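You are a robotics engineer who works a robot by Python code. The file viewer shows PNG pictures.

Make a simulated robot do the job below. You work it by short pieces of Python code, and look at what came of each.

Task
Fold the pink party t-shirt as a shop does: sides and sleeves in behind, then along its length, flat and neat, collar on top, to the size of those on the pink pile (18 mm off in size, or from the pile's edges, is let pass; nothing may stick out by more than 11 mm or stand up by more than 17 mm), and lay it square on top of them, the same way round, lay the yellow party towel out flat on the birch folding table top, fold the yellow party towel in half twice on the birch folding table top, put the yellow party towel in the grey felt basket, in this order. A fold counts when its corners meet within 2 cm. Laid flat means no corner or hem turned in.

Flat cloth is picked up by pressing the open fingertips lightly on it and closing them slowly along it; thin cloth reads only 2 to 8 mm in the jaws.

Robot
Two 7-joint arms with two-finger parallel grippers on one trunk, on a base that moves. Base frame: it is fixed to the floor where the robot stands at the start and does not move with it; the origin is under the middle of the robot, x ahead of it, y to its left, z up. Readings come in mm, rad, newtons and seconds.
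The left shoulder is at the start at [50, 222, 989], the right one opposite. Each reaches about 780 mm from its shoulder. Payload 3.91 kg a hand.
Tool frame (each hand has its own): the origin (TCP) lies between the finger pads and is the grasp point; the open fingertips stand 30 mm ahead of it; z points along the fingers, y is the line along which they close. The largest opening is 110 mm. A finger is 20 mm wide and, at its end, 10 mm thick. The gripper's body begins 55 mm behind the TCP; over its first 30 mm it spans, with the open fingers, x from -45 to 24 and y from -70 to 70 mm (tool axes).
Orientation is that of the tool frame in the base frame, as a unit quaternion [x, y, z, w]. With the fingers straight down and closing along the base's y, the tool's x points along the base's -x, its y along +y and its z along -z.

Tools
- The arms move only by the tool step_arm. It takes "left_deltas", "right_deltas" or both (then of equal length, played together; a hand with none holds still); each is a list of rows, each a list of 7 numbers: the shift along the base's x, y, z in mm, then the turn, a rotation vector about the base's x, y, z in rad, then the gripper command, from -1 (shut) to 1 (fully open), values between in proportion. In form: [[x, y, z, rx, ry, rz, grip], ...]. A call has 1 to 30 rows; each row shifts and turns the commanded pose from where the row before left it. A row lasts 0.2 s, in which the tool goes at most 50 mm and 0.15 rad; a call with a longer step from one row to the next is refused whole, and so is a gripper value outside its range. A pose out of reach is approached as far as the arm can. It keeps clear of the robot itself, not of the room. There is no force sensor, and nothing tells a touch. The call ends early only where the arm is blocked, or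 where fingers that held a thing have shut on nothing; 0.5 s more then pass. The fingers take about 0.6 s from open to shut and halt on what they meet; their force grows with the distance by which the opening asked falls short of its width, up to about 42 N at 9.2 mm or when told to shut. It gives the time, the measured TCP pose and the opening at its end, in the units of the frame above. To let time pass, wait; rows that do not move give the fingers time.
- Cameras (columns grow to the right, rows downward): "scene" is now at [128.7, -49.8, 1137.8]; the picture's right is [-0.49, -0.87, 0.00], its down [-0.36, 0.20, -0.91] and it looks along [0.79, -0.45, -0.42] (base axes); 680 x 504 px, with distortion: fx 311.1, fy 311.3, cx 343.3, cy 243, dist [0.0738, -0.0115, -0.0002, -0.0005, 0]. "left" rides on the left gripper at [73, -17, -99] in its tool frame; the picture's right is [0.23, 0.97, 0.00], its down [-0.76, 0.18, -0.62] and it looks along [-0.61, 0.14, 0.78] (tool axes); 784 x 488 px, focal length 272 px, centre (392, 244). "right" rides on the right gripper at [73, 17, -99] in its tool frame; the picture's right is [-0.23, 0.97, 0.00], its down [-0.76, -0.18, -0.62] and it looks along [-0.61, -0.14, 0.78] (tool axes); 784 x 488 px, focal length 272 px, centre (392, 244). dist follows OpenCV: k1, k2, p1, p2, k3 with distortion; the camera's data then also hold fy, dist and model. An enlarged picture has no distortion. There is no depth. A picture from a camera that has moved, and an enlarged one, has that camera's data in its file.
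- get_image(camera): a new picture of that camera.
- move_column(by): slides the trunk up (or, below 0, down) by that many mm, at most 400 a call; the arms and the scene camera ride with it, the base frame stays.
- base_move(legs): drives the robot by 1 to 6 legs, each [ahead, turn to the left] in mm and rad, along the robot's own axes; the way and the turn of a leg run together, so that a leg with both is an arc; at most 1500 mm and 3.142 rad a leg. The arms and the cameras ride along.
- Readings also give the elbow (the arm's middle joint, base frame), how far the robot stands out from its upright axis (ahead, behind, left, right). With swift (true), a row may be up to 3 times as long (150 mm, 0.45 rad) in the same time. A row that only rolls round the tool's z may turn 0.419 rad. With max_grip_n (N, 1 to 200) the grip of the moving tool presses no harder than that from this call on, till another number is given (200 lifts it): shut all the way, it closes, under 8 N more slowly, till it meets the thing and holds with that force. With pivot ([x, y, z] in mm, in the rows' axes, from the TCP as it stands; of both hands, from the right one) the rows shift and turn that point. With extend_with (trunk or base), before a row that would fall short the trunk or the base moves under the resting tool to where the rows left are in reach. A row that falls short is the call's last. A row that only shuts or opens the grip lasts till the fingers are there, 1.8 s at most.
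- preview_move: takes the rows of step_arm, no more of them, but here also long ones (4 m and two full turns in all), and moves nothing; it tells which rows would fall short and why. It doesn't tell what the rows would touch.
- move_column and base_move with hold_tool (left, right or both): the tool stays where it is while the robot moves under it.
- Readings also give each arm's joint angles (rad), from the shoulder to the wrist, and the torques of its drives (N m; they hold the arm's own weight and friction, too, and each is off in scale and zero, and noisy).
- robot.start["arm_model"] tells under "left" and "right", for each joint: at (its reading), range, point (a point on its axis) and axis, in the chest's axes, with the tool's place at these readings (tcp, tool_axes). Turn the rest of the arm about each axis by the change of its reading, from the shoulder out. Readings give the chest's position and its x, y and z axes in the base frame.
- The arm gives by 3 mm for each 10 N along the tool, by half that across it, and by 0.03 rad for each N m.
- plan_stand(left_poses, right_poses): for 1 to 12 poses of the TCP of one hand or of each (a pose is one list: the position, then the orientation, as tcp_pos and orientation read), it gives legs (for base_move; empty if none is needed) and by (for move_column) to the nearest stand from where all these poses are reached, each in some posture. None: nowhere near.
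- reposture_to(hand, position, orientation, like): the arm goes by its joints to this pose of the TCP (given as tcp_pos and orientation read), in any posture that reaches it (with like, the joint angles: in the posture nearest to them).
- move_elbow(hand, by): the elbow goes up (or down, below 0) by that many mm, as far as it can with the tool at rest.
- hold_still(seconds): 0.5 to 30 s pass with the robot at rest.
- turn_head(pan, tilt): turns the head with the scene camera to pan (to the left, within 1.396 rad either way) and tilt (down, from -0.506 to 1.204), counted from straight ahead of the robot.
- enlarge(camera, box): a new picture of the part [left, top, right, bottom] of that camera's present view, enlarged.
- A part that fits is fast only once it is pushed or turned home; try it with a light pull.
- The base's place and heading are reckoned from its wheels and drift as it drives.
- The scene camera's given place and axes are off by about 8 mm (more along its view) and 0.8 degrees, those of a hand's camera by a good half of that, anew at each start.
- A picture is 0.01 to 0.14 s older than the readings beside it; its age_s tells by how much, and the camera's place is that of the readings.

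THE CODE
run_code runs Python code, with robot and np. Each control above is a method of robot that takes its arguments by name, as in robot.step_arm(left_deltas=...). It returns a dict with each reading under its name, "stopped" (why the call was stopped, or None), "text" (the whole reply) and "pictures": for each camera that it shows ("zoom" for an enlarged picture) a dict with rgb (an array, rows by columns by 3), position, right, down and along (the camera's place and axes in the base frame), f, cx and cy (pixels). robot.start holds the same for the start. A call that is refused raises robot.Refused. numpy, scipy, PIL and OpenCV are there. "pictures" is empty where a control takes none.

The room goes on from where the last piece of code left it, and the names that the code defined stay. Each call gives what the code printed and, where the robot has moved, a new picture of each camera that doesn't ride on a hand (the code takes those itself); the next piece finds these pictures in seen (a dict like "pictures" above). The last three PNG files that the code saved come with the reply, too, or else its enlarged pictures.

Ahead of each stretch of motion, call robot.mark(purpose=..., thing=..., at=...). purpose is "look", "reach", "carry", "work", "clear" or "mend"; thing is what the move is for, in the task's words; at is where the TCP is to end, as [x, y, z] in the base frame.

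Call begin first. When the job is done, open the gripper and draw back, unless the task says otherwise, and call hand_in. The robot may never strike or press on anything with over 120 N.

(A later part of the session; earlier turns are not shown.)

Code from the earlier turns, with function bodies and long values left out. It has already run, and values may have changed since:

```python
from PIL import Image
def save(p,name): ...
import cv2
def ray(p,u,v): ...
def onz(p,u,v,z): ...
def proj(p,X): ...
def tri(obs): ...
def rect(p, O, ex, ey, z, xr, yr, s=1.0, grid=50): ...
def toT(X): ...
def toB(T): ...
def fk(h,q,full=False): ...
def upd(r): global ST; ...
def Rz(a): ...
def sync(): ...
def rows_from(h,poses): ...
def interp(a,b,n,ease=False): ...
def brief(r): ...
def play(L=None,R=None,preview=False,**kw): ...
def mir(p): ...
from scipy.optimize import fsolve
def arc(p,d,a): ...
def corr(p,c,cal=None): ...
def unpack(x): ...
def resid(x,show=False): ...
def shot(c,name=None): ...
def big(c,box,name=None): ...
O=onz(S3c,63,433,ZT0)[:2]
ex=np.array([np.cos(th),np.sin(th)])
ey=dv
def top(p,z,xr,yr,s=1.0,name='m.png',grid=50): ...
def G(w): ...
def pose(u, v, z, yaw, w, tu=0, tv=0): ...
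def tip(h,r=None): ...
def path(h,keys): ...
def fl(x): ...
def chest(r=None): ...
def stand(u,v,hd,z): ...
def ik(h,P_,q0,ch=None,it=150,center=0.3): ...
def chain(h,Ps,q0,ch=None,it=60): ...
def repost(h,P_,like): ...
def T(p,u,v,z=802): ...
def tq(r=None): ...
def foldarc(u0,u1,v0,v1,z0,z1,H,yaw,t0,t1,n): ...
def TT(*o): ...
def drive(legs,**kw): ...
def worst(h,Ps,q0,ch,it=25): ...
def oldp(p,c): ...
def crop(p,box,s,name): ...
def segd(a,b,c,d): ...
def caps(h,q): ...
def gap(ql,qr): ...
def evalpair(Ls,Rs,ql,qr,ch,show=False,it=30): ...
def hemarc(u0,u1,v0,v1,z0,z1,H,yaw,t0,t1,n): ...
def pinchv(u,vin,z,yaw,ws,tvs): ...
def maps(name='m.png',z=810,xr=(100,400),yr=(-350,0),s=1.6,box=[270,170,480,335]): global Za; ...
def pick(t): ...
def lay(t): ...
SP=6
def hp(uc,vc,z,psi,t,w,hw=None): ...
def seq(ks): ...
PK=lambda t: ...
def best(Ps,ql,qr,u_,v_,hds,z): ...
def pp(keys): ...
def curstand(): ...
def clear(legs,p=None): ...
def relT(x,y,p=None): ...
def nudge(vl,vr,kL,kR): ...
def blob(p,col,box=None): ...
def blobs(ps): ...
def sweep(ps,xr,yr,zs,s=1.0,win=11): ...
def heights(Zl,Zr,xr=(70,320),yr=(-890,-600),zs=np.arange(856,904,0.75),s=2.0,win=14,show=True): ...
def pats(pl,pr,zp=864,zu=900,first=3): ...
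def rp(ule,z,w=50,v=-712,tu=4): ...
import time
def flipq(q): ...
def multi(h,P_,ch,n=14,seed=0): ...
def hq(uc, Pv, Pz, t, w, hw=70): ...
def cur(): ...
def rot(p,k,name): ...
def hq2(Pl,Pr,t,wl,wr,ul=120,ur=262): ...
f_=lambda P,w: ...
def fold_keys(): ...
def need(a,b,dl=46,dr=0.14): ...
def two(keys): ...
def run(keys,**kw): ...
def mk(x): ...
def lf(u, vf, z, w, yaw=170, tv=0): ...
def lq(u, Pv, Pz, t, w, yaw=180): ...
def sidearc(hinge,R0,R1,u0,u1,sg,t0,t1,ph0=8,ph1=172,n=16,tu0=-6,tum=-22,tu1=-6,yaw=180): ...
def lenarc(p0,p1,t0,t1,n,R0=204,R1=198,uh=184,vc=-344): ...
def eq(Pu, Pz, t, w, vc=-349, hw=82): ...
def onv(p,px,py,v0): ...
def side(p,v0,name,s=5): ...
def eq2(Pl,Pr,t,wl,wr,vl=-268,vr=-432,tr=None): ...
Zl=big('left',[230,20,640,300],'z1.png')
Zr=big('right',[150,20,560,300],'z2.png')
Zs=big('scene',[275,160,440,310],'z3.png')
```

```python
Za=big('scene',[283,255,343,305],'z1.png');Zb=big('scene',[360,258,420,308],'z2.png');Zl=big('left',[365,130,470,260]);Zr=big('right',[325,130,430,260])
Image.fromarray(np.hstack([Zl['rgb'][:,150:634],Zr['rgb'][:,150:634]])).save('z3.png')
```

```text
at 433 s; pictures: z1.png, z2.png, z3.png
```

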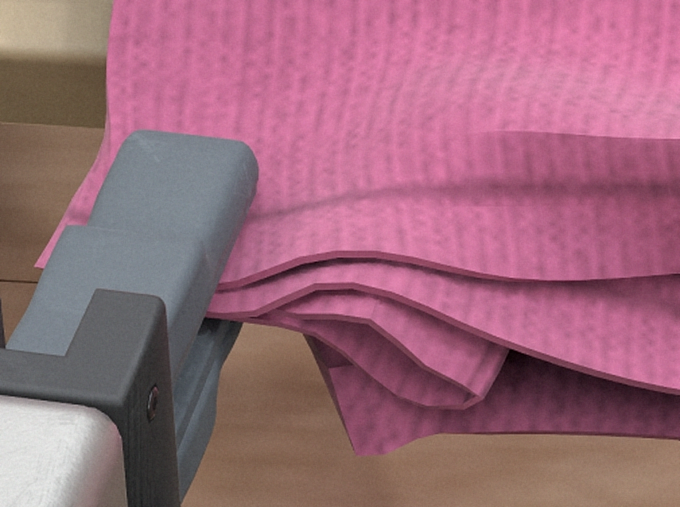

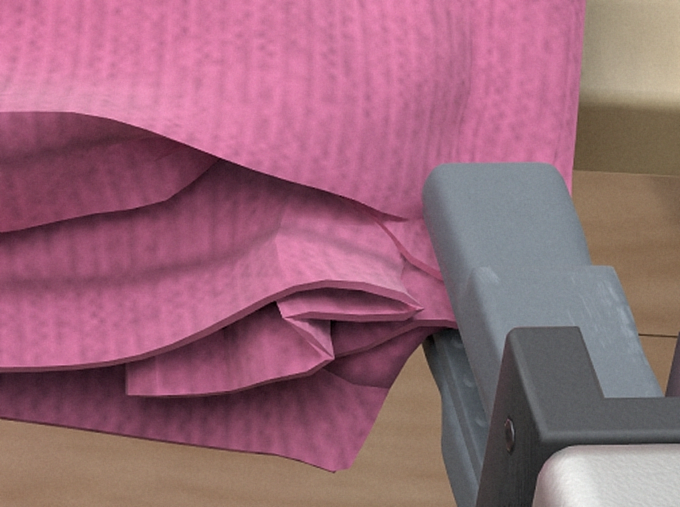

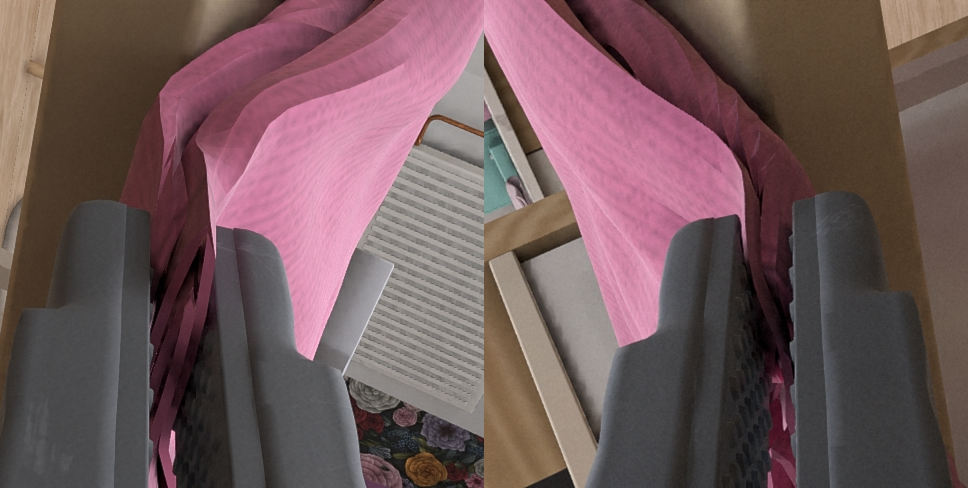

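```python
HW=82;UC=188
def laykeys(t0,t1,uc=None):
    uc=uc or UC;pts=[(-858,1090),(-800,1000),(-730,930),(-657,872)]
    return [(uc,v_,z_,0,t0+(t1-t0)*i/3,0) for i,(v_,z_) in enumerate(pts)]
t0=time.time();out=[]
qLn=np.array([1.3,-0.1,-1.5,1.7,1.2,-1.2,1.6]);qRn=np.array([1.8,0.5,-2.1,1.6,1.7,-1.75,-1.9])
for ta,tb in((-15,-40),(-30,-45),(-45,-45),(-30,-35)):
  Ls,Rs=seq(laykeys(ta,tb));b_=[]
  for v_ in range(-750,-449,50):
    for hd in(-20,-10,0,10,20):
      u_=-(91*np.cos(np.radians(hd))+200*abs(np.sin(np.radians(hd))))-11-25
      s=evalpair(Ls,Rs,qLn,qRn,stand(u_,v_,hd,1235),it=25);f=s.split()
      b_.append((float(f[1])*10-float(f[3])*100,round(u_),v_,hd,s))
  b_.sort();print(ta,tb)
  for x in b_[:4]:print('   ',*x[1:])
print(time.time()-t0)
```

```text
-15 -40
    -160 -700 10 err 0 margin 0.07 R2@3 gap 49
    -127 -650 0 err 0 margin 0.07 R2@3 gap 27
    -190 -700 20 err 0 margin 0.00 L2@0 gap 33
    -160 -650 10 err 8 margin 0.00 L2@0 gap 22
-30 -45
    -160 -650 10 err 0 margin 0.14 R6@3 gap 38
    -190 -700 20 err 0 margin 0.12 R6@3 gap 58
    -127 -600 0 err 0 margin 0.11 L2@0 gap 22
    -160 -550 -10 err 0 margin 0.06 R2@3 gap 44
-45 -45
    -127 -600 0 err 0 margin 0.15 R6@3 gap 43
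    -160 -650 10 err 0 margin 0.14 R6@0 gap 63
    -160 -500 -10 err 0 margin 0.13 L2@0 gap 51
    -160 -600 10 err 0 margin 0.11 R6@0 gap 34
-30 -35
    -190 -750 20 err 0 margin 0.17 R2@3 gap 95
    -190 -700 20 err 0 margin 0.16 R6@0 gap 58
    -160 -700 10 err 0 margin 0.16 R2@3 gap 74
    -160 -650 10 err 0 margin 0.15 L2@0 gap 38
5.397119045257568
at 433 s; pictures: none, as the robot has not moved
```

```python
robot.mark(purpose='carry',thing='pink party t-shirt',at=fl(hp(188,-657,872,0,-45,0)[0][0]))
ok=run([(*hp(-35,-350,870,-90,55,0),2),(*hp(-10,-355,950,-90,32,0),3),(*hp(10,-360,1030,-90,8,0),4,1)])
if ok:
    r=upd(robot.move_column(by=98));sync();brief(r)
    tgt=(-145,-590,0.0)
    def mk(x): return [[50,np.radians(-62)-curstand()[2]],[x[0],0],[x[1],tgt[2]+np.radians(62)]]
    x=fsolve(lambda x:np.array(clear(mk(x))[0][:2])-tgt[:2],[150,150]);legs=[[float(a),float(b)] for a,b in mk(x)];print(legs,clear(legs))
    Zl=big('left',[100,0,560,330],'z1.png');Zr=big('right',[230,0,690,330],'z2.png');Zs=big('scene',[200,0,500,300],'z3.png')
```

```text
rows 9
left hand would fall short: row 3 (row 3: joint 4 at its end (1 is at the shoulder); short by 20.0 mm and 0.087 rad; another posture of the arm reaches the last pose; with extend_with the robot looks for a place from which the rows are in reach)
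at 433 s; pictures: scene
```

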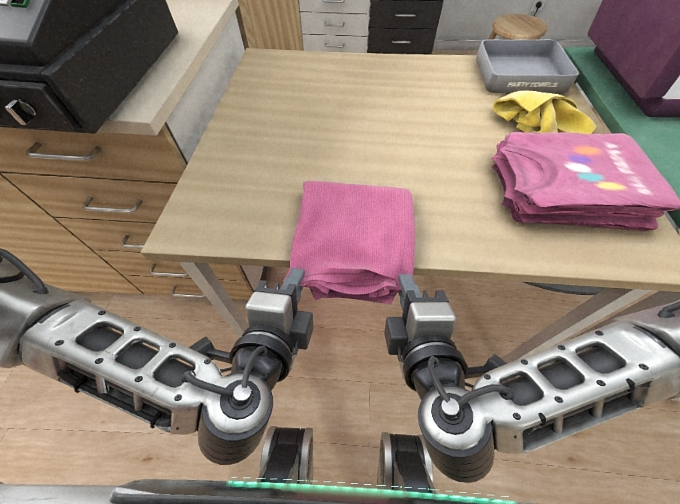

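```python
ok=run([(*hp(-28,-350,860,-90,52,0),2),(*hp(10,-353,930,-90,34,0),3),(*hp(48,-357,990,-90,17,0),2),(*hp(55,-360,1035,-90,4,0),2)])
if ok:
    r=upd(robot.move_column(by=98));sync();brief(r)
    tgt=(-145,-590,0.0)
    def mk(x): return [[50,np.radians(-62)-curstand()[2]],[x[0],0],[x[1],tgt[2]+np.radians(62)]]
    x=fsolve(lambda x:np.array(clear(mk(x))[0][:2])-tgt[:2],[150,150]);legs=[[float(a),float(b)] for a,b in mk(x)];print(legs,clear(legs))
    Zl=big('left',[100,0,560,330],'z1.png');Zr=big('right',[230,0,690,330],'z2.png');Zs=big('scene',[200,0,500,300],'z3.png')
```

```text
rows 10
every row is in reach
 err left [ 0.32 -0.74  0.44] [-0. -0.  0.]
 err right [ 0.5  -0.71  0.84] [ 0. -0.  0.]
t 435.7 stopped None
  left [513.3, -258.3, 1065.2] w 6.0 q [1.602, 0.482, -1.222, 1.669, 1.604, -1.803, -0.387] elb [455.0, 30.0, 1151.0]
  right [468.9, -422.6, 1065.6] w 5.0 q [1.592, 0.515, -1.208, 1.688, 1.607, -1.812, -0.389] elb [274.0, -642.0, 1149.0]
  chest [56.4, -219.9, 1136.1] base [54.3, -220.3, -0.258]
  tips [  55.64 -278.7  1035.45] [  55.75 -442.45 1035.85] 
  tq [12.78, 0.75, 6.02, -0.23, 0.05, 0.09, 0.01] [12.39, 0.37, 5.86, -0.05, 0.16, -0.06, 0.09]
t 437.5 stopped None
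  left [514.0, -258.0, 1162.1] w 6.0 q [1.606, 0.48, -1.22, 1.658, 1.613, -1.808, -0.391] elb [455.0, 30.0, 1247.0]
  right [469.3, -422.5, 1162.5] w 5.0 q [1.609, 0.517, -1.223, 1.684, 1.62, -1.803, -0.389] elb [273.0, -642.0, 1248.0]
  chest [56.5, -219.8, 1231.2] base [54.3, -220.3, -0.258]
[[50.0, -1.088990734524187], [130.27309543799717, 0.0], [186.89730309310514, 1.0821041362364843]] ((np.float64(-145.00000000000003), np.float64(-590.0000000000001), np.float64(-2.3592239273284576e-16)), np.float64(50.018446341400676))
at 438 s; pictures: scene, z1.png, z2.png, z3.png
```

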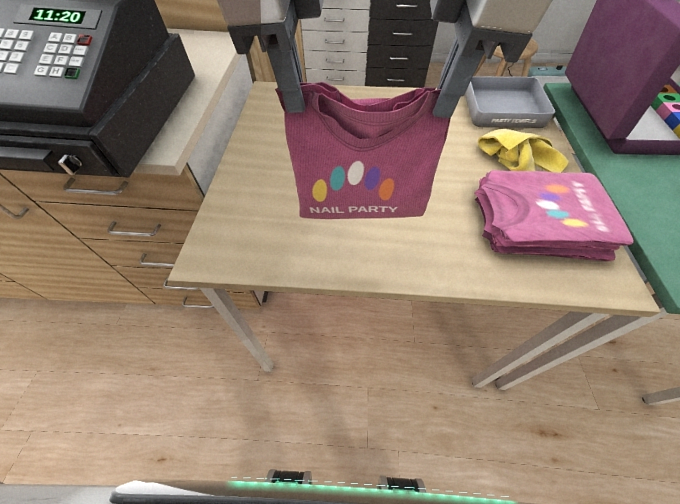

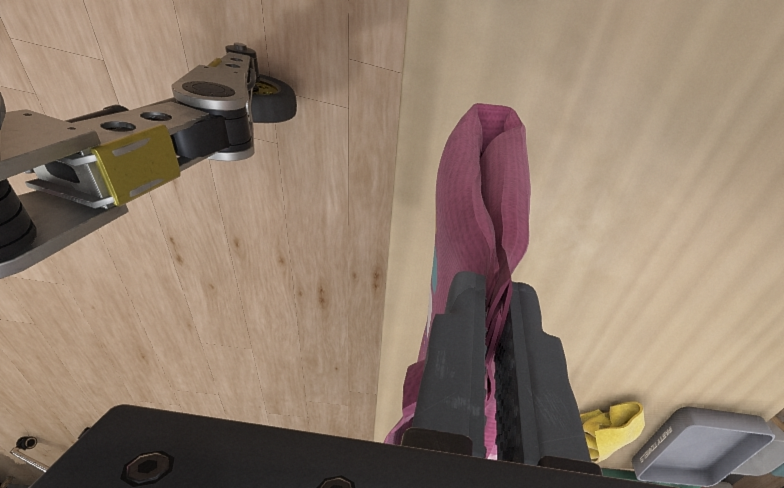

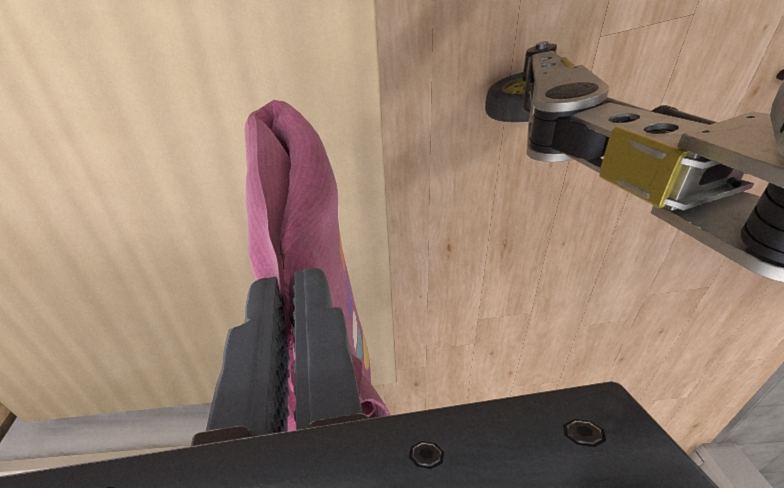

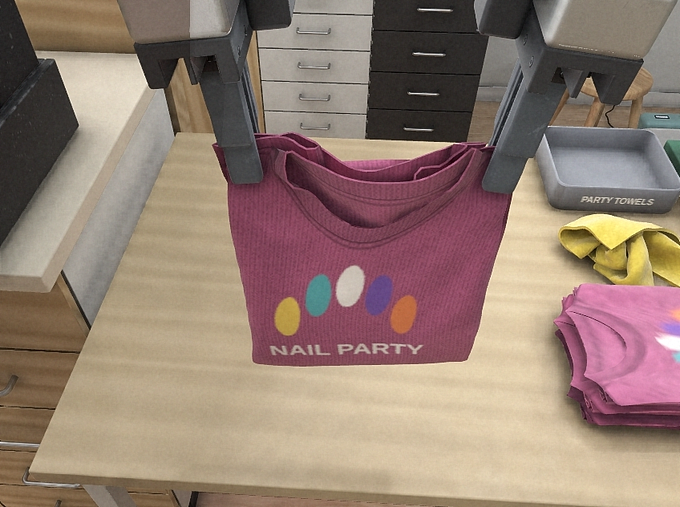

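```python
print('left fold',TT((Zs,252,360),(Zl,478,104)),'right fold',TT((Zs,468,360),(Zr,280,101)),tip('left'),tip('right'))
r=drive(legs)
S=shot('scene');top(S,853,(-20,420),(-950,-480),1.8,'m.png',20)
```

```text
left fold (array([  54.4, -260.1,  938.8]), [1.1, 1.1]) right fold (array([  66.9, -465.2,  939.1]), [2.0, 2.0]) [  56.11 -278.2  1132.34] [  56.08 -442.29 1132.75]
t 449.0 stopped stopped in leg 3: the robot was blocked (the scanner: something stands in the base's way); the commanded pose is now the measured one
  left [689.0, -565.2, 1163.0] w 6.0 q [1.606, 0.48, -1.218, 1.662, 1.609, -1.81, -0.386] elb [639.0, -276.0, 1248.0]
  right [639.9, -727.9, 1163.5] w 4.5 q [1.611, 0.511, -1.223, 1.677, 1.621, -1.812, -0.391] elb [439.0, -941.0, 1249.0]
  chest [233.2, -513.8, 1231.2] base [233.1, -513.1, -0.289]
  stand [-150.3  -594.76    0.  ] -1.3815961478181684
at 449 s; pictures: scene, m.png
```

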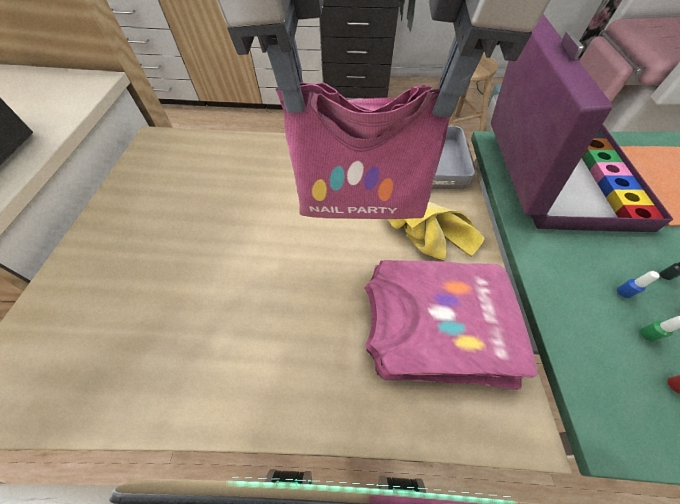

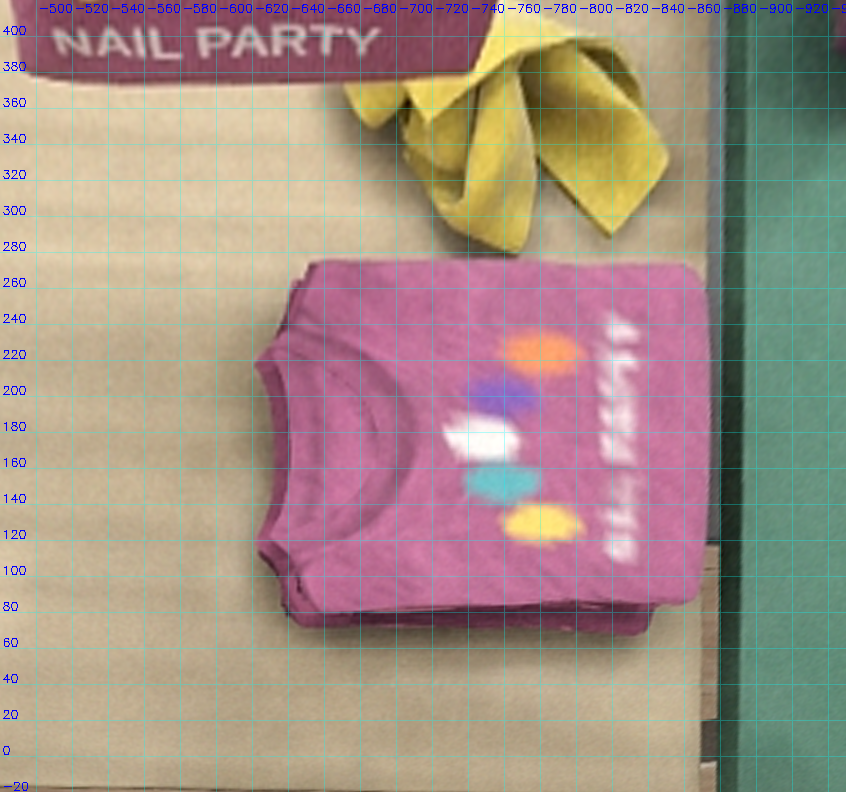

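```python
Zr=big('right',[300,60,480,300],'z2.png');Zs=big('scene',[350,60,480,160],'z3.png');Zl=big('left',[310,50,490,290],'z1.png')
```

```text
at 449 s; pictures: z2.png, z3.png, z1.png
```

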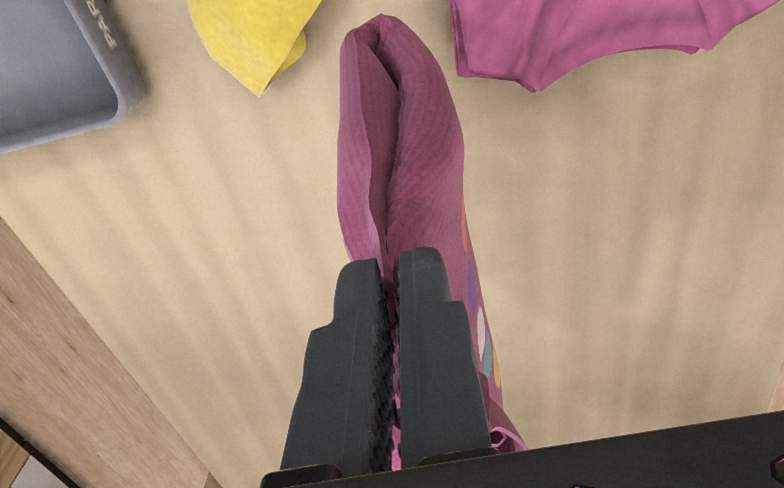

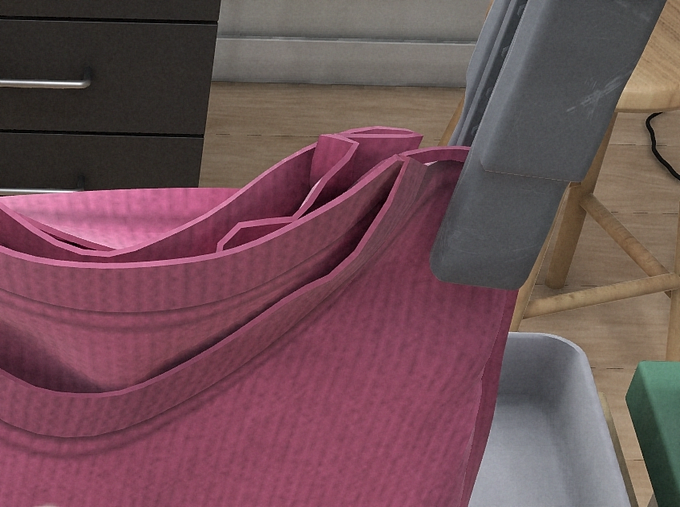

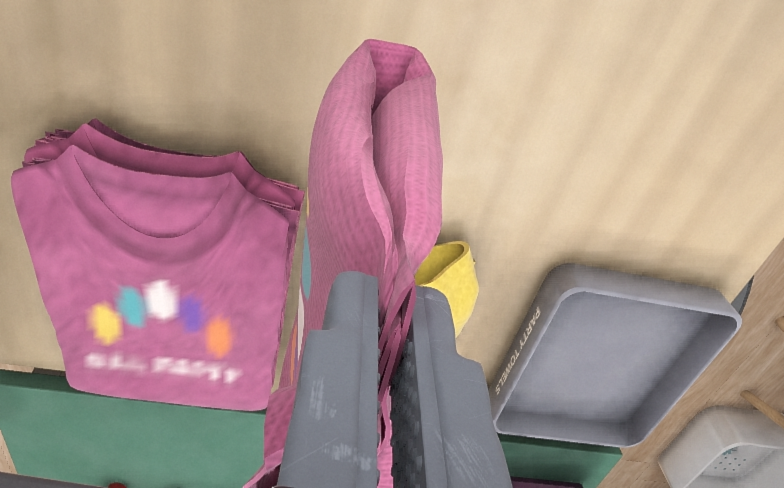

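```python
print('pile by left cam',[np.round(T(Zl,px,py,850)) for px,py in((12,175),(72,390),(266,410),(290,215),(76,147),(232,173))])
UC=177
robot.mark(purpose='carry',thing='pink party t-shirt',at=fl(hp(UC,-672,872,0,-45,0)[0][0]))
ok=run([(*hp(250,-690,1115,-55,-8,0),6),(*hp(UC+10,-790,1090,-15,-28,0),6),(*hp(UC,-848,1066,0,-41,0),6,1),(None,None,2)])
S=shot('scene');Zl=big('left',[100,0,660,330],'z1.png');Zr=big('right',[130,0,690,330],'z2.png')
```

```text
pile by left cam [array([  80., -659.,  850.]), array([  84., -876.,  850.]), array([ 271., -875.,  850.]), array([ 276., -654.,  850.]), array([ 127., -630.,  850.]), array([ 232., -630.,  850.])]
rows 20
every row is in reach
 err left [-0.64 -0.19  0.18] [0. 0. 0.]
 err right [ 0.23  0.39 -0.02] [ 0. -0. -0.]
t 453.3 stopped None
  left [405.0, -802.2, 1088.7] w 6.0 q [1.435, -0.154, -1.492, 1.913, 1.016, -1.148, 2.185] elb [602.0, -459.0, 1194.0]
  right [570.2, -846.2, 1088.5] w 4.5 q [1.993, 0.45, -2.11, 1.765, 1.702, -1.873, -1.969] elb [431.0, -923.0, 1335.0]
  chest [233.2, -513.9, 1231.5] base [233.1, -513.1, -0.289]
  tips [  94.43 -848.3  1066.14] [ 259.15 -847.55 1065.96] 
  tq [10.05, 0.28, 7.34, 0.71, -0.21, 0.54, -0.01] [11.86, 0.06, 4.12, -1.1, -0.1, -0.75, 0.05]
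at 454 s; pictures: scene, z1.png, z2.png
```

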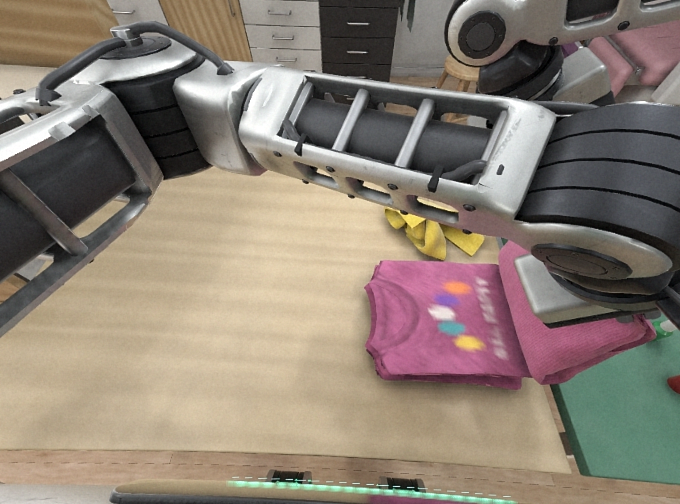

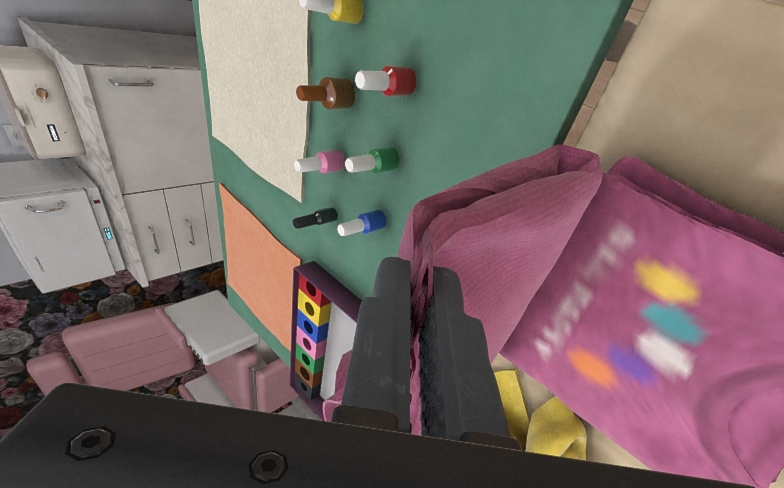

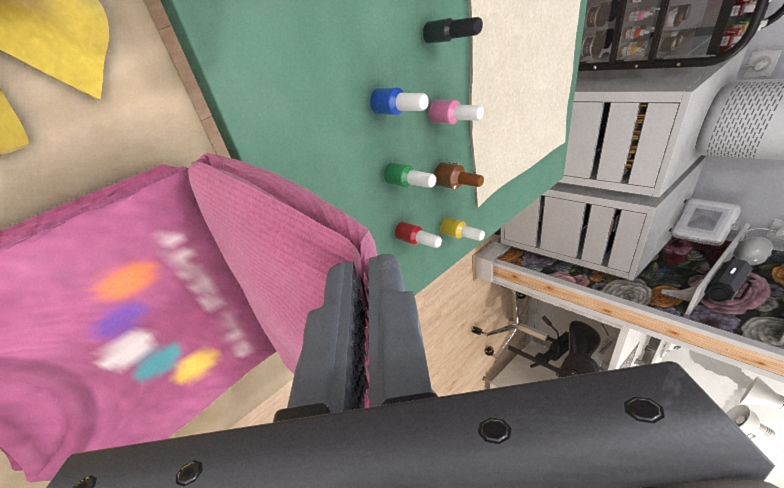

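```python
print('near fold',TT((Zl,597,157),(S,541,383)),TT((Zl,562,147),(S,561,383)),'far fold',TT((Zr,192,165),(S,499,250)))
```

```text
near fold (array([  75.3, -864.4,  860.6]), [0.3, 0.3]) (array([  77.2, -889.4,  863.4]), [0.7, 0.7]) far fold (array([ 279.2, -854.3,  888. ]), [2.2, 2.2])
at 454 s; pictures: none, as the robot has not moved
```

```python
ok=run([(*hp(UC,-838,1064,0,-41,0),1),(*hp(UC,-826,1038,0,-41,0),2),(*hp(UC,-785,988,0,-42,0),3),(*hp(UC,-730,930,0,-43,0),3),(*hp(UC,-695,893,0,-45,0),2),(*hp(UC,-681,878,0,-45,0),2)])
S=shot('scene');Zl=big('left',[200,0,600,300],'z1.png');Zr=big('right',[190,0,590,300],'z2.png');top(S,876,(20,340),(-920,-560),2.2,'m.png',20)
```

```text
rows 13
every row is in reach
 err left [-0.66 -0.04 -0.1 ] [0. 0. 0.]
 err right [-0.49  0.54 -0.4 ] [-0. -0. -0.]
t 457.1 stopped None
  left [449.1, -639.4, 899.0] w 6.2 q [1.049, 0.506, -1.906, 2.201, 0.384, -0.726, 2.142] elb [601.0, -257.0, 1092.0]
  right [613.6, -683.4, 898.7] w 4.5 q [1.459, -0.209, -2.206, 1.068, 1.646, -1.765, -1.841] elb [513.0, -747.0, 1188.0]
  chest [232.9, -513.9, 1231.7] base [233.1, -513.1, -0.289]
  tips [  94.31 -681.16  877.84] [ 258.4  -680.63  877.62] 
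  tq [8.7, 0.59, 4.19, 3.21, 0.0, 0.29, 0.07] [12.74, -0.56, 3.27, -0.49, 0.0, -0.41, 0.16]
at 457 s; pictures: scene, z1.png, z2.png, m.png
```

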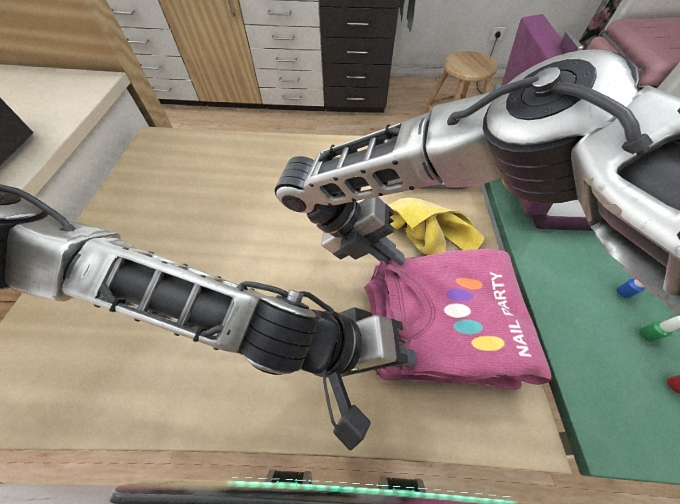

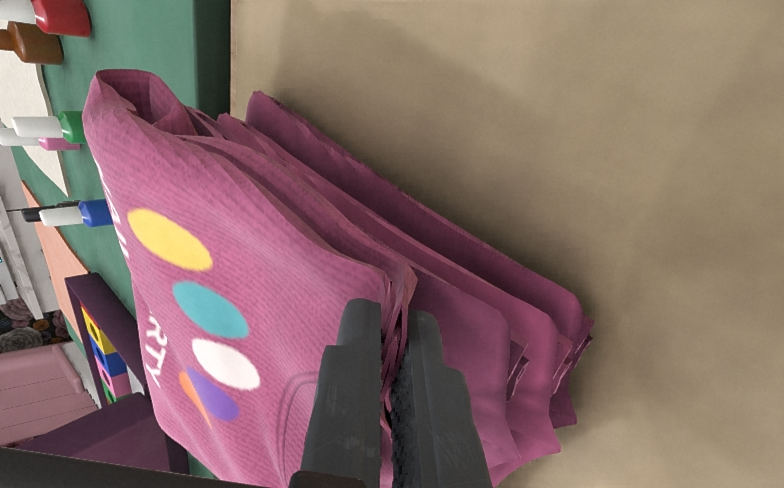

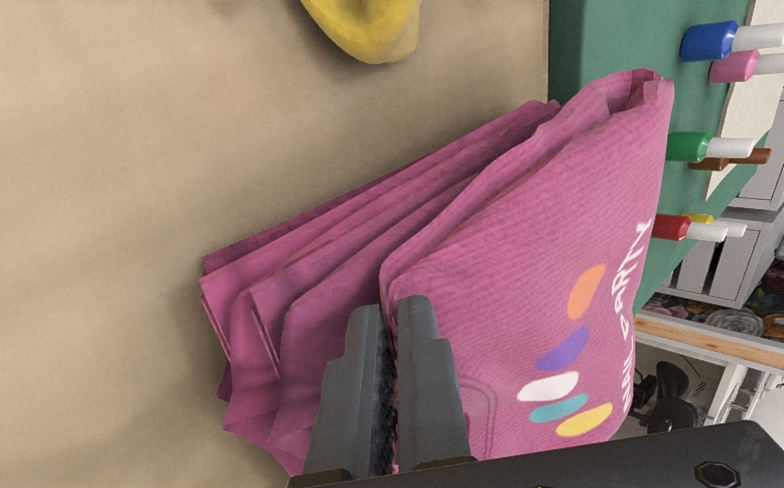

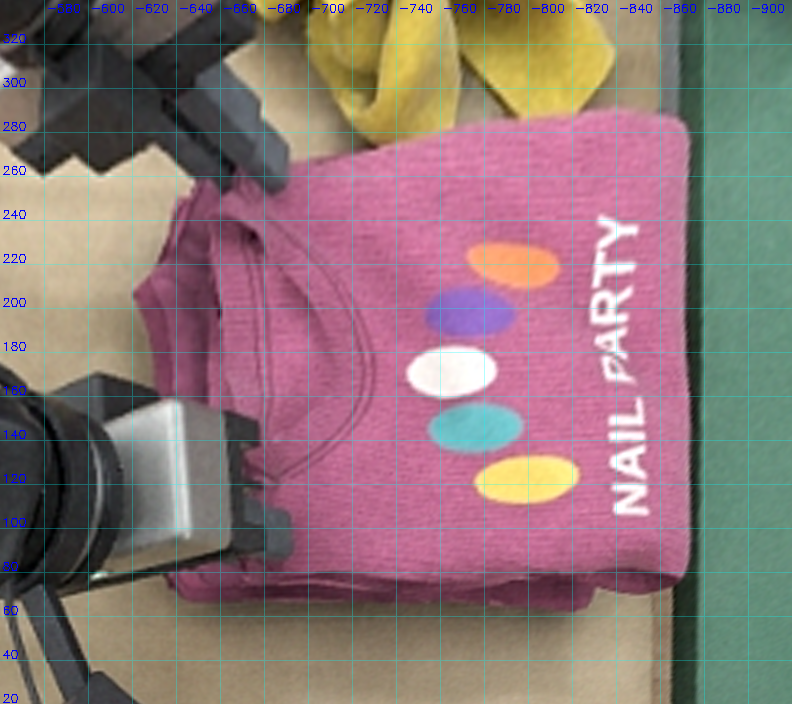

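```python
Zs=big('scene',[355,235,565,400],'z3.png')
```

```text
at 457 s; pictures: z3.png
```

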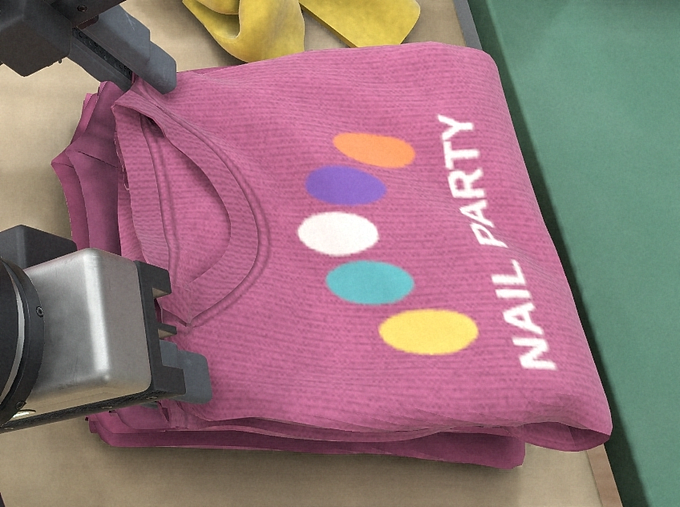

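```python
print(tip('left'),tip('right'))
```

```text
[  94.31 -681.16  877.84] [ 258.4  -680.63  877.62]
at 457 s; pictures: none, as the robot has not moved
```

```python
S=shot('scene','s.png');Pl=shot('left','l.png');Pr=shot('right','r.png')
print(toT(np.array(S['position'])),toT(np.array(Pl['position'])),toT(np.array(Pr['position'])))
```

```text
[ -34.19 -592.86 1337.52] [  13.34 -612.57  972.77] [ 342.88 -606.78  975.01]
at 457 s; pictures: s.png, l.png, r.png
```

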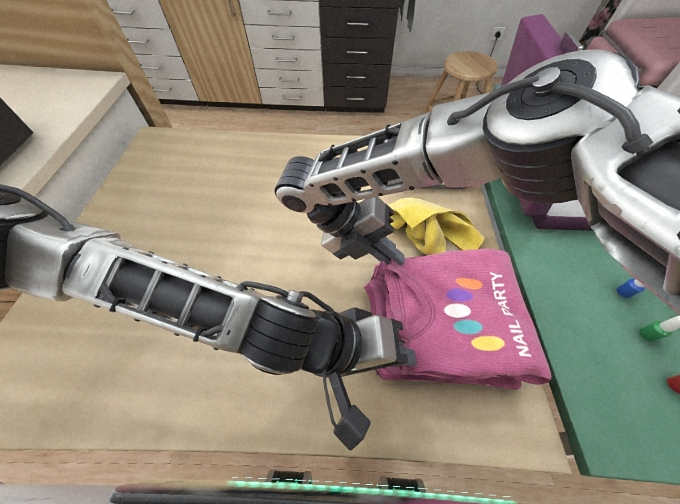

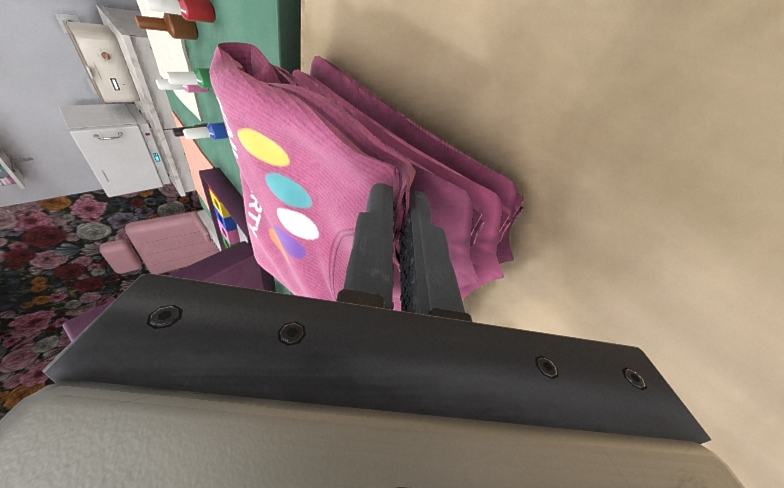

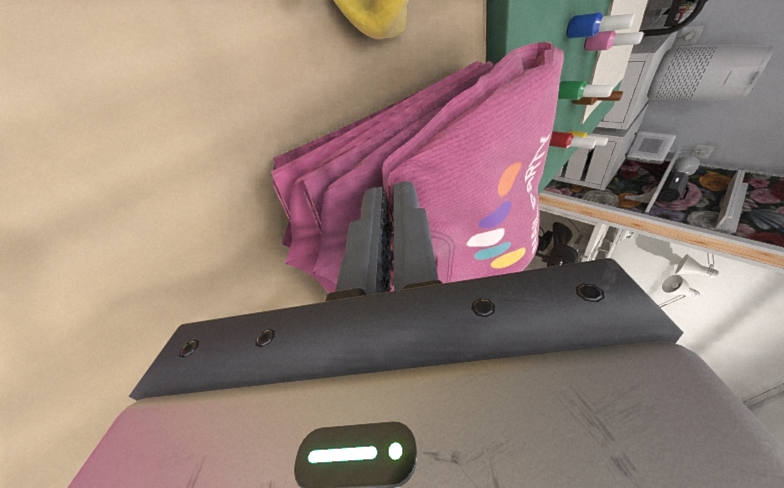

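View z3.png

```text
The path z3.png is not an absolute path, it should start with `/`. Maybe you meant /z3.png?
```

```python
import os;print(os.getcwd())
Zs=big('scene',[350,230,570,400],'z1.png');Zl=big('left',[180,10,540,310],'z2.png');Zr=big('right',[250,10,610,310],'z3.png')
print(Zs['rgb'].shape,Zl['rgb'].shape)
```

```text
/workdir/runs/start0
(507, 680, 3) (488, 784, 3)
at 457 s; pictures: z1.png, z2.png, z3.png
```

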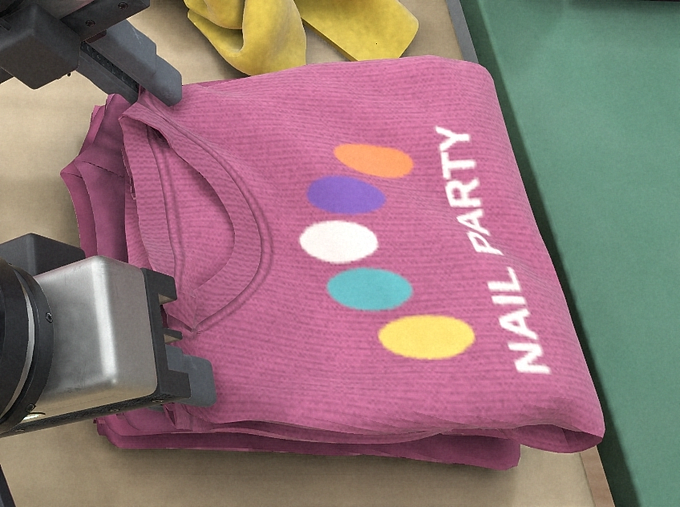

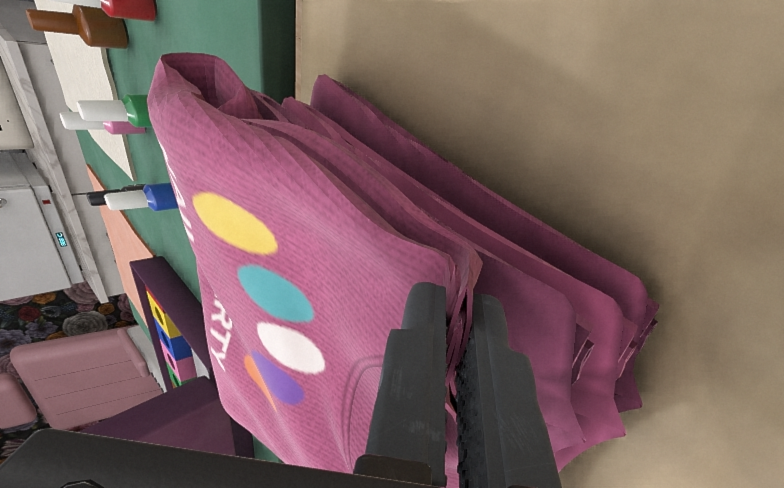

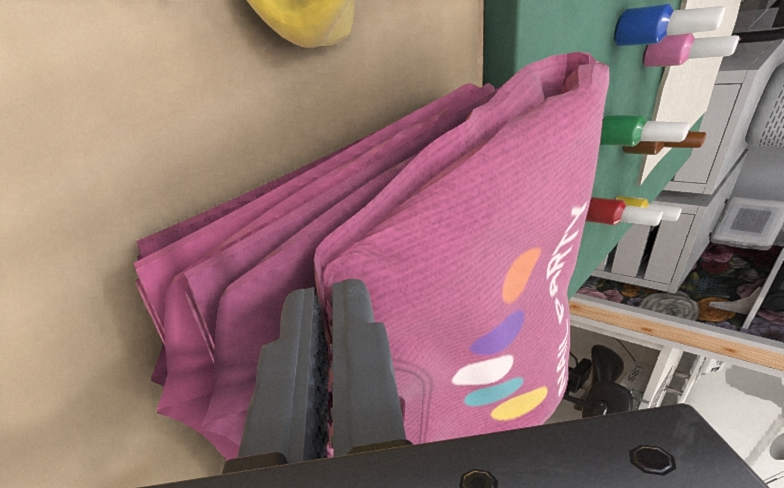

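```python
print('near top',TT((Zl,163,56),(Zs,603,436)))
print('near bot',TT((Zl,218,57),(Zs,578,452)))
print('near',TT((Zl,150,95),(Zs,590,395)))
print('far top',TT((Zr,608,68),(Zs,490,72)))
print('far',TT((Zr,585,53),(Zs,480,60)))
print('pile near fold bottom',TT((Zl,322,76),(Zs,518,466)))
print('yellow',TT((Zl,235,223),(Zs,426,337),(Zr,520,403)))
print('white',TT((Zl,291,348),(Zs,339,241),(Zr,483,370)))
print('teal',TT((Zl,275,292),(Zs,369,289),(Zr,494,392)))
print('orange',TT((Zs,374,160),(Zr,522,275)))
print('pile far neck',TT((Zs,62,172),(Zr,158,412)))
print('Y',TT((Zs,470,130),(Zr,586,203)))
top(Zs,878,(50,320),(-910,-590),2.5,'m.png',20)
```

```text
near top (array([  74.3, -862.1,  889.8]), [0.2, 0.2])
near bot (array([  72.9, -862.3,  865.9]), [0.4, 0.4])
near (array([  88.6, -856.4,  899.8]), [0.6, 0.6])
far top (array([ 272.4, -867.2,  887.4]), [0.5, 0.5])
far (array([ 281.9, -865.3,  879.8]), [3.1, 3.1])
pile near fold bottom (array([  77.4, -860.2,  811. ]), [0.3, 0.3])
yellow (array([ 115. , -790.4,  896.3]), [0.3, 0.4, 0.2])
white (array([ 165.9, -760.8,  887.9]), [0.7, 0.7, 0.3])
teal (array([ 139.9, -770.9,  889.4]), [0.4, 0.0, 0.4])
orange (array([ 210.3, -786.9,  892.2]), [0.2, 0.2])
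pile far neck (array([ 231.5, -624.2,  828.5]), [0.6, 0.6])
Y (array([ 224.5, -837.3,  899.6]), [1.3, 1.3])
at 457 s; pictures: m.png
```

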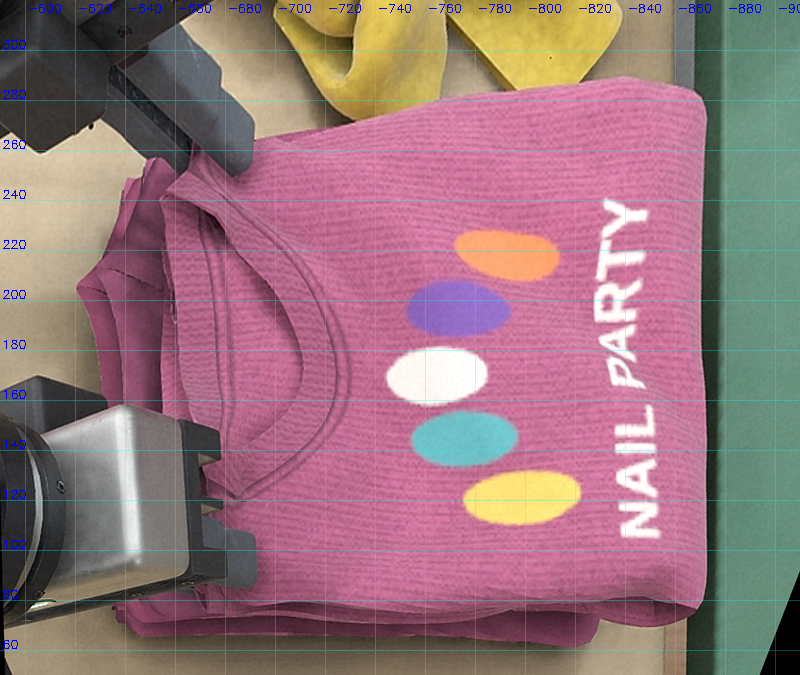

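```python
print(SP,HW)
robot.mark(purpose='clear',thing='pink party t-shirt',at=list(toB([95,-660,985])))
a=hq(177,-681,869,-42,22,82)
b=hq(177,-664,866,-35,30,82)
c=hq(177,-640,872,-30,32,82)
d=hp(177,-665,950,0,0,34,80)
for x in (a,b,c,d): print([np.round(toT(p[0]+30*p[1][:,2]),1) for p in x])
ok=run([(a[0],a[1],3),(b[0],b[1],2),(c[0],c[1],2),(d[0],d[1],4)])
print(ok,tip('left'),tip('right'))
Pl=shot('left','l.png');Pr=shot('right','r.png')
```

```text
6 82
[array([  95. , -689.2,  876.4]), array([ 259. , -689.2,  876.4])]
[array([  95. , -676.3,  874.6]), array([ 259. , -676.3,  874.6])]
[array([  95. , -653.9,  880. ]), array([ 259. , -653.9,  880. ])]
[array([  97., -665.,  950.]), array([ 257., -665.,  950.])]
rows 11
every row is in reach
 err left [-0.36  0.11 -0.44] [-0.01 -0.    0.  ]
 err right [-0.63  0.24 -0.74] [-0.    0.    0.01]
t 460.3 stopped None
  left [450.0, -644.7, 979.4] w 33.2 q [1.485, -0.024, -1.738, 2.039, 1.323, -1.517, 2.108] elb [620.0, -424.0, 1202.0]
  right [610.2, -688.1, 979.1] w 33.2 q [1.649, 0.394, -1.876, 1.688, 1.719, -1.326, -1.92] elb [461.0, -914.0, 1247.0]
  chest [233.2, -513.8, 1230.9] base [233.1, -513.1, -0.289]
  tips [  96.77 -665.1   949.58] [ 256.21 -665.02  949.28] 
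  tq [9.2, 0.86, 5.91, 0.64, 0.0, -0.01, -0.03] [12.03, -0.49, 5.12, -0.31, 0.17, -0.07, 0.06]
True [  96.77 -665.1   949.58] [ 256.21 -665.02  949.28]
at 460 s; pictures: scene, l.png, r.png
```

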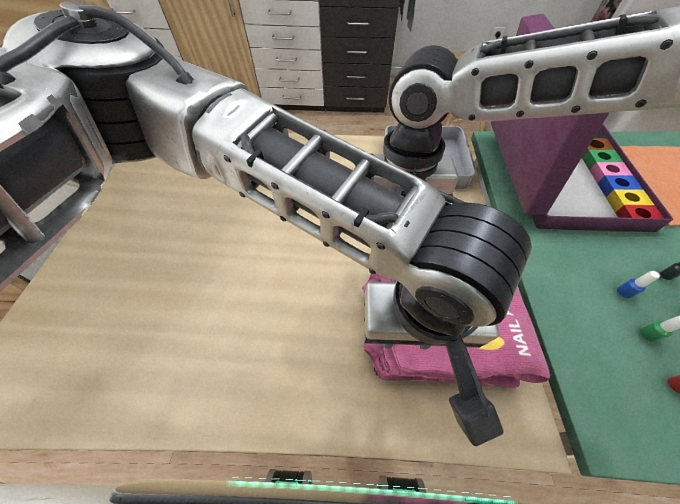

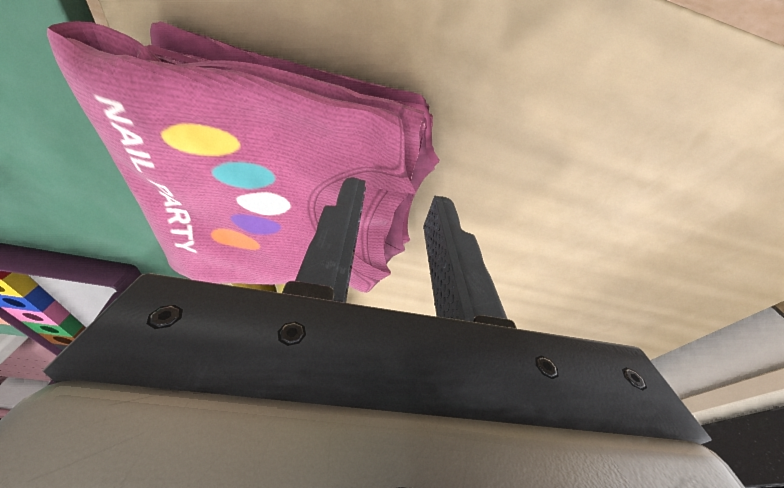

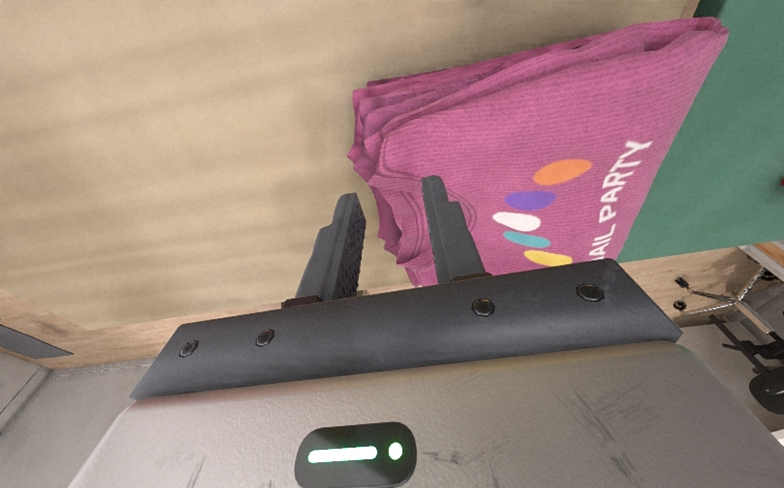

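```python
Zl=big('left',[280,50,480,300],'z1.png');Zr=big('right',[310,60,510,300],'z2.png')
a=top(Pl,872,(50,320),(-910,-590),2.2,'m.png',20);b=top(Pr,872,(50,320),(-910,-590),2.2,'m.png',20)
Image.fromarray(np.hstack([a,b])).save('m.png')
```

```text
at 460 s; pictures: z1.png, z2.png, m.png
```

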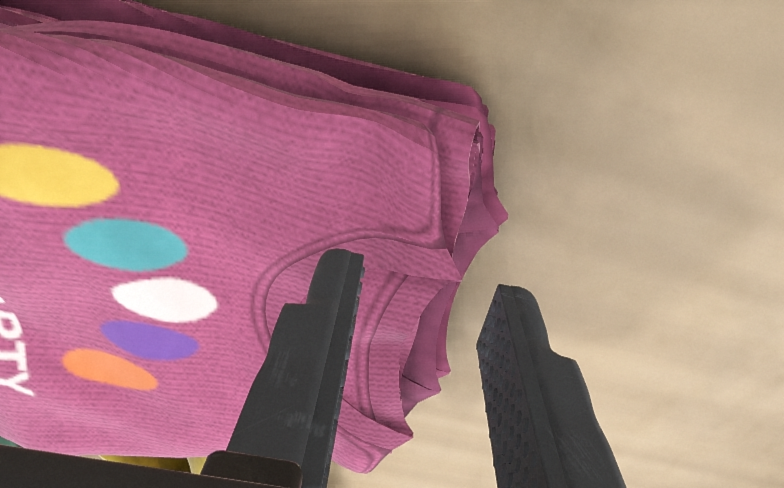

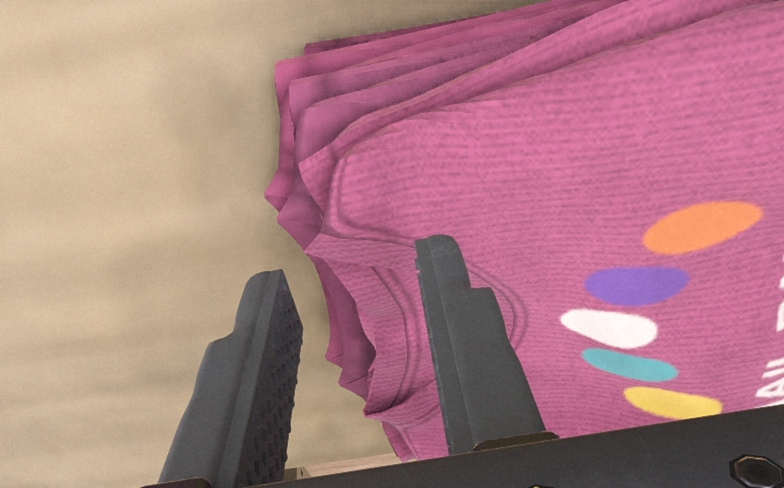

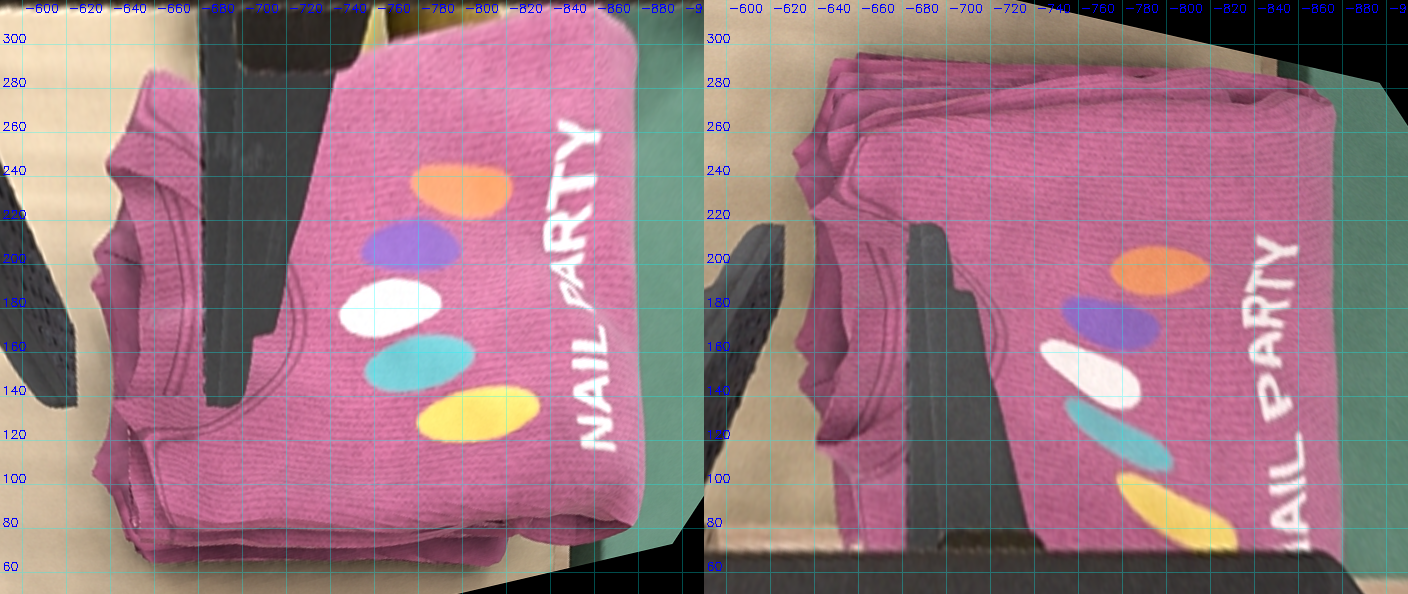

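```python
print('near neck',TT((Zl,460,280),(Zr,365,413)))
print('far neck',TT((Zl,412,436),(Zr,305,251)))
print('far sh',TT((Zl,370,472),(Zr,299,164)))
print('pile far neck',TT((Zl,450,374),(Zr,265,194)))
print('pile near neck',TT((Zl,508,217),(Zr,327,358)))
print('white',TT((Zl,165,300),(Zr,609,328)))
print('teal',TT((Zl,126,244),(Zr,630,365)))
print('near sh',T(Zl,478,122,862),T(Zl,478,122,866), 'seam',T(Zl,432,130,872))
Yl=big('left',[30,0,470,300]);Yr=big('right',[320,0,760,300])
H,Q=heights(Yl,Yr,zs=np.arange(856,910,0.75))
```

```text
near neck (array([ 130.9, -643.5,  882.7]), [0.2, 0.2])
far neck (array([ 230.9, -640.9,  884.1]), [0.3, 0.3])
far sh (array([ 265.9, -653.4,  887.2]), [3.8, 3.8])
pile far neck (array([ 231.9, -619.2,  829.5]), [0.9, 0.9])
pile near neck (array([ 125.1, -620.6,  829.6]), [0.8, 0.8])
white (array([ 166. , -759.1,  889. ]), [0.4, 0.4])
teal (array([ 141.4, -770.4,  890.1]), [0.5, 0.5])
near sh [  77.57 -651.63  862.  ] [  76.33 -652.26  866.  ] seam [  80.76 -667.89  872.  ]
offsets [0.32 0.32 0.32 0.32 0.32 0.32 0.32 0.32 0.32 0.32 0.32]
     -630 -650 -670 -690 -710 -730 -750 -770 -790 -810 -830 -850 -870
 295    .    .    .    .    .   95    .    .    .    .    .    .    .
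 280   57    .   95    .    .    .    .    .    .    .    .   92   89
 265   61   86   96    .    .    .    .    .    .    .    .   94   82
 250   64   66    .    .    .    .    .    .    .    .  108  104   86
 235    .   57   90  106    .   88    .    .    .    .  108  107   86
 220   86   92   82  102    .   86    .   92    .   93   89  108   89
 205   84   81   81  102    .    .    .   94    .   90   87  108   88
 190   90   68   79   93    .   80    .    .    .  104  109  106   89
 175   56   65   74  101   81   81   81   92   93   99  106  104   91
 160   56   72   76  101    .   74   82   94   93  102  106  105   93
 145   97   74   76  109    .    .   82    .    .  109  109  103   94
 130   90    .   99  101    .    .    .   87    .  102  108  102   95
 115   88    .    .    .    .    .    .   88    .  102  108  101   95
 100   56    .   82    .    .    .    .    .    .    .   98  107   89
at 460 s; pictures: m.png
```

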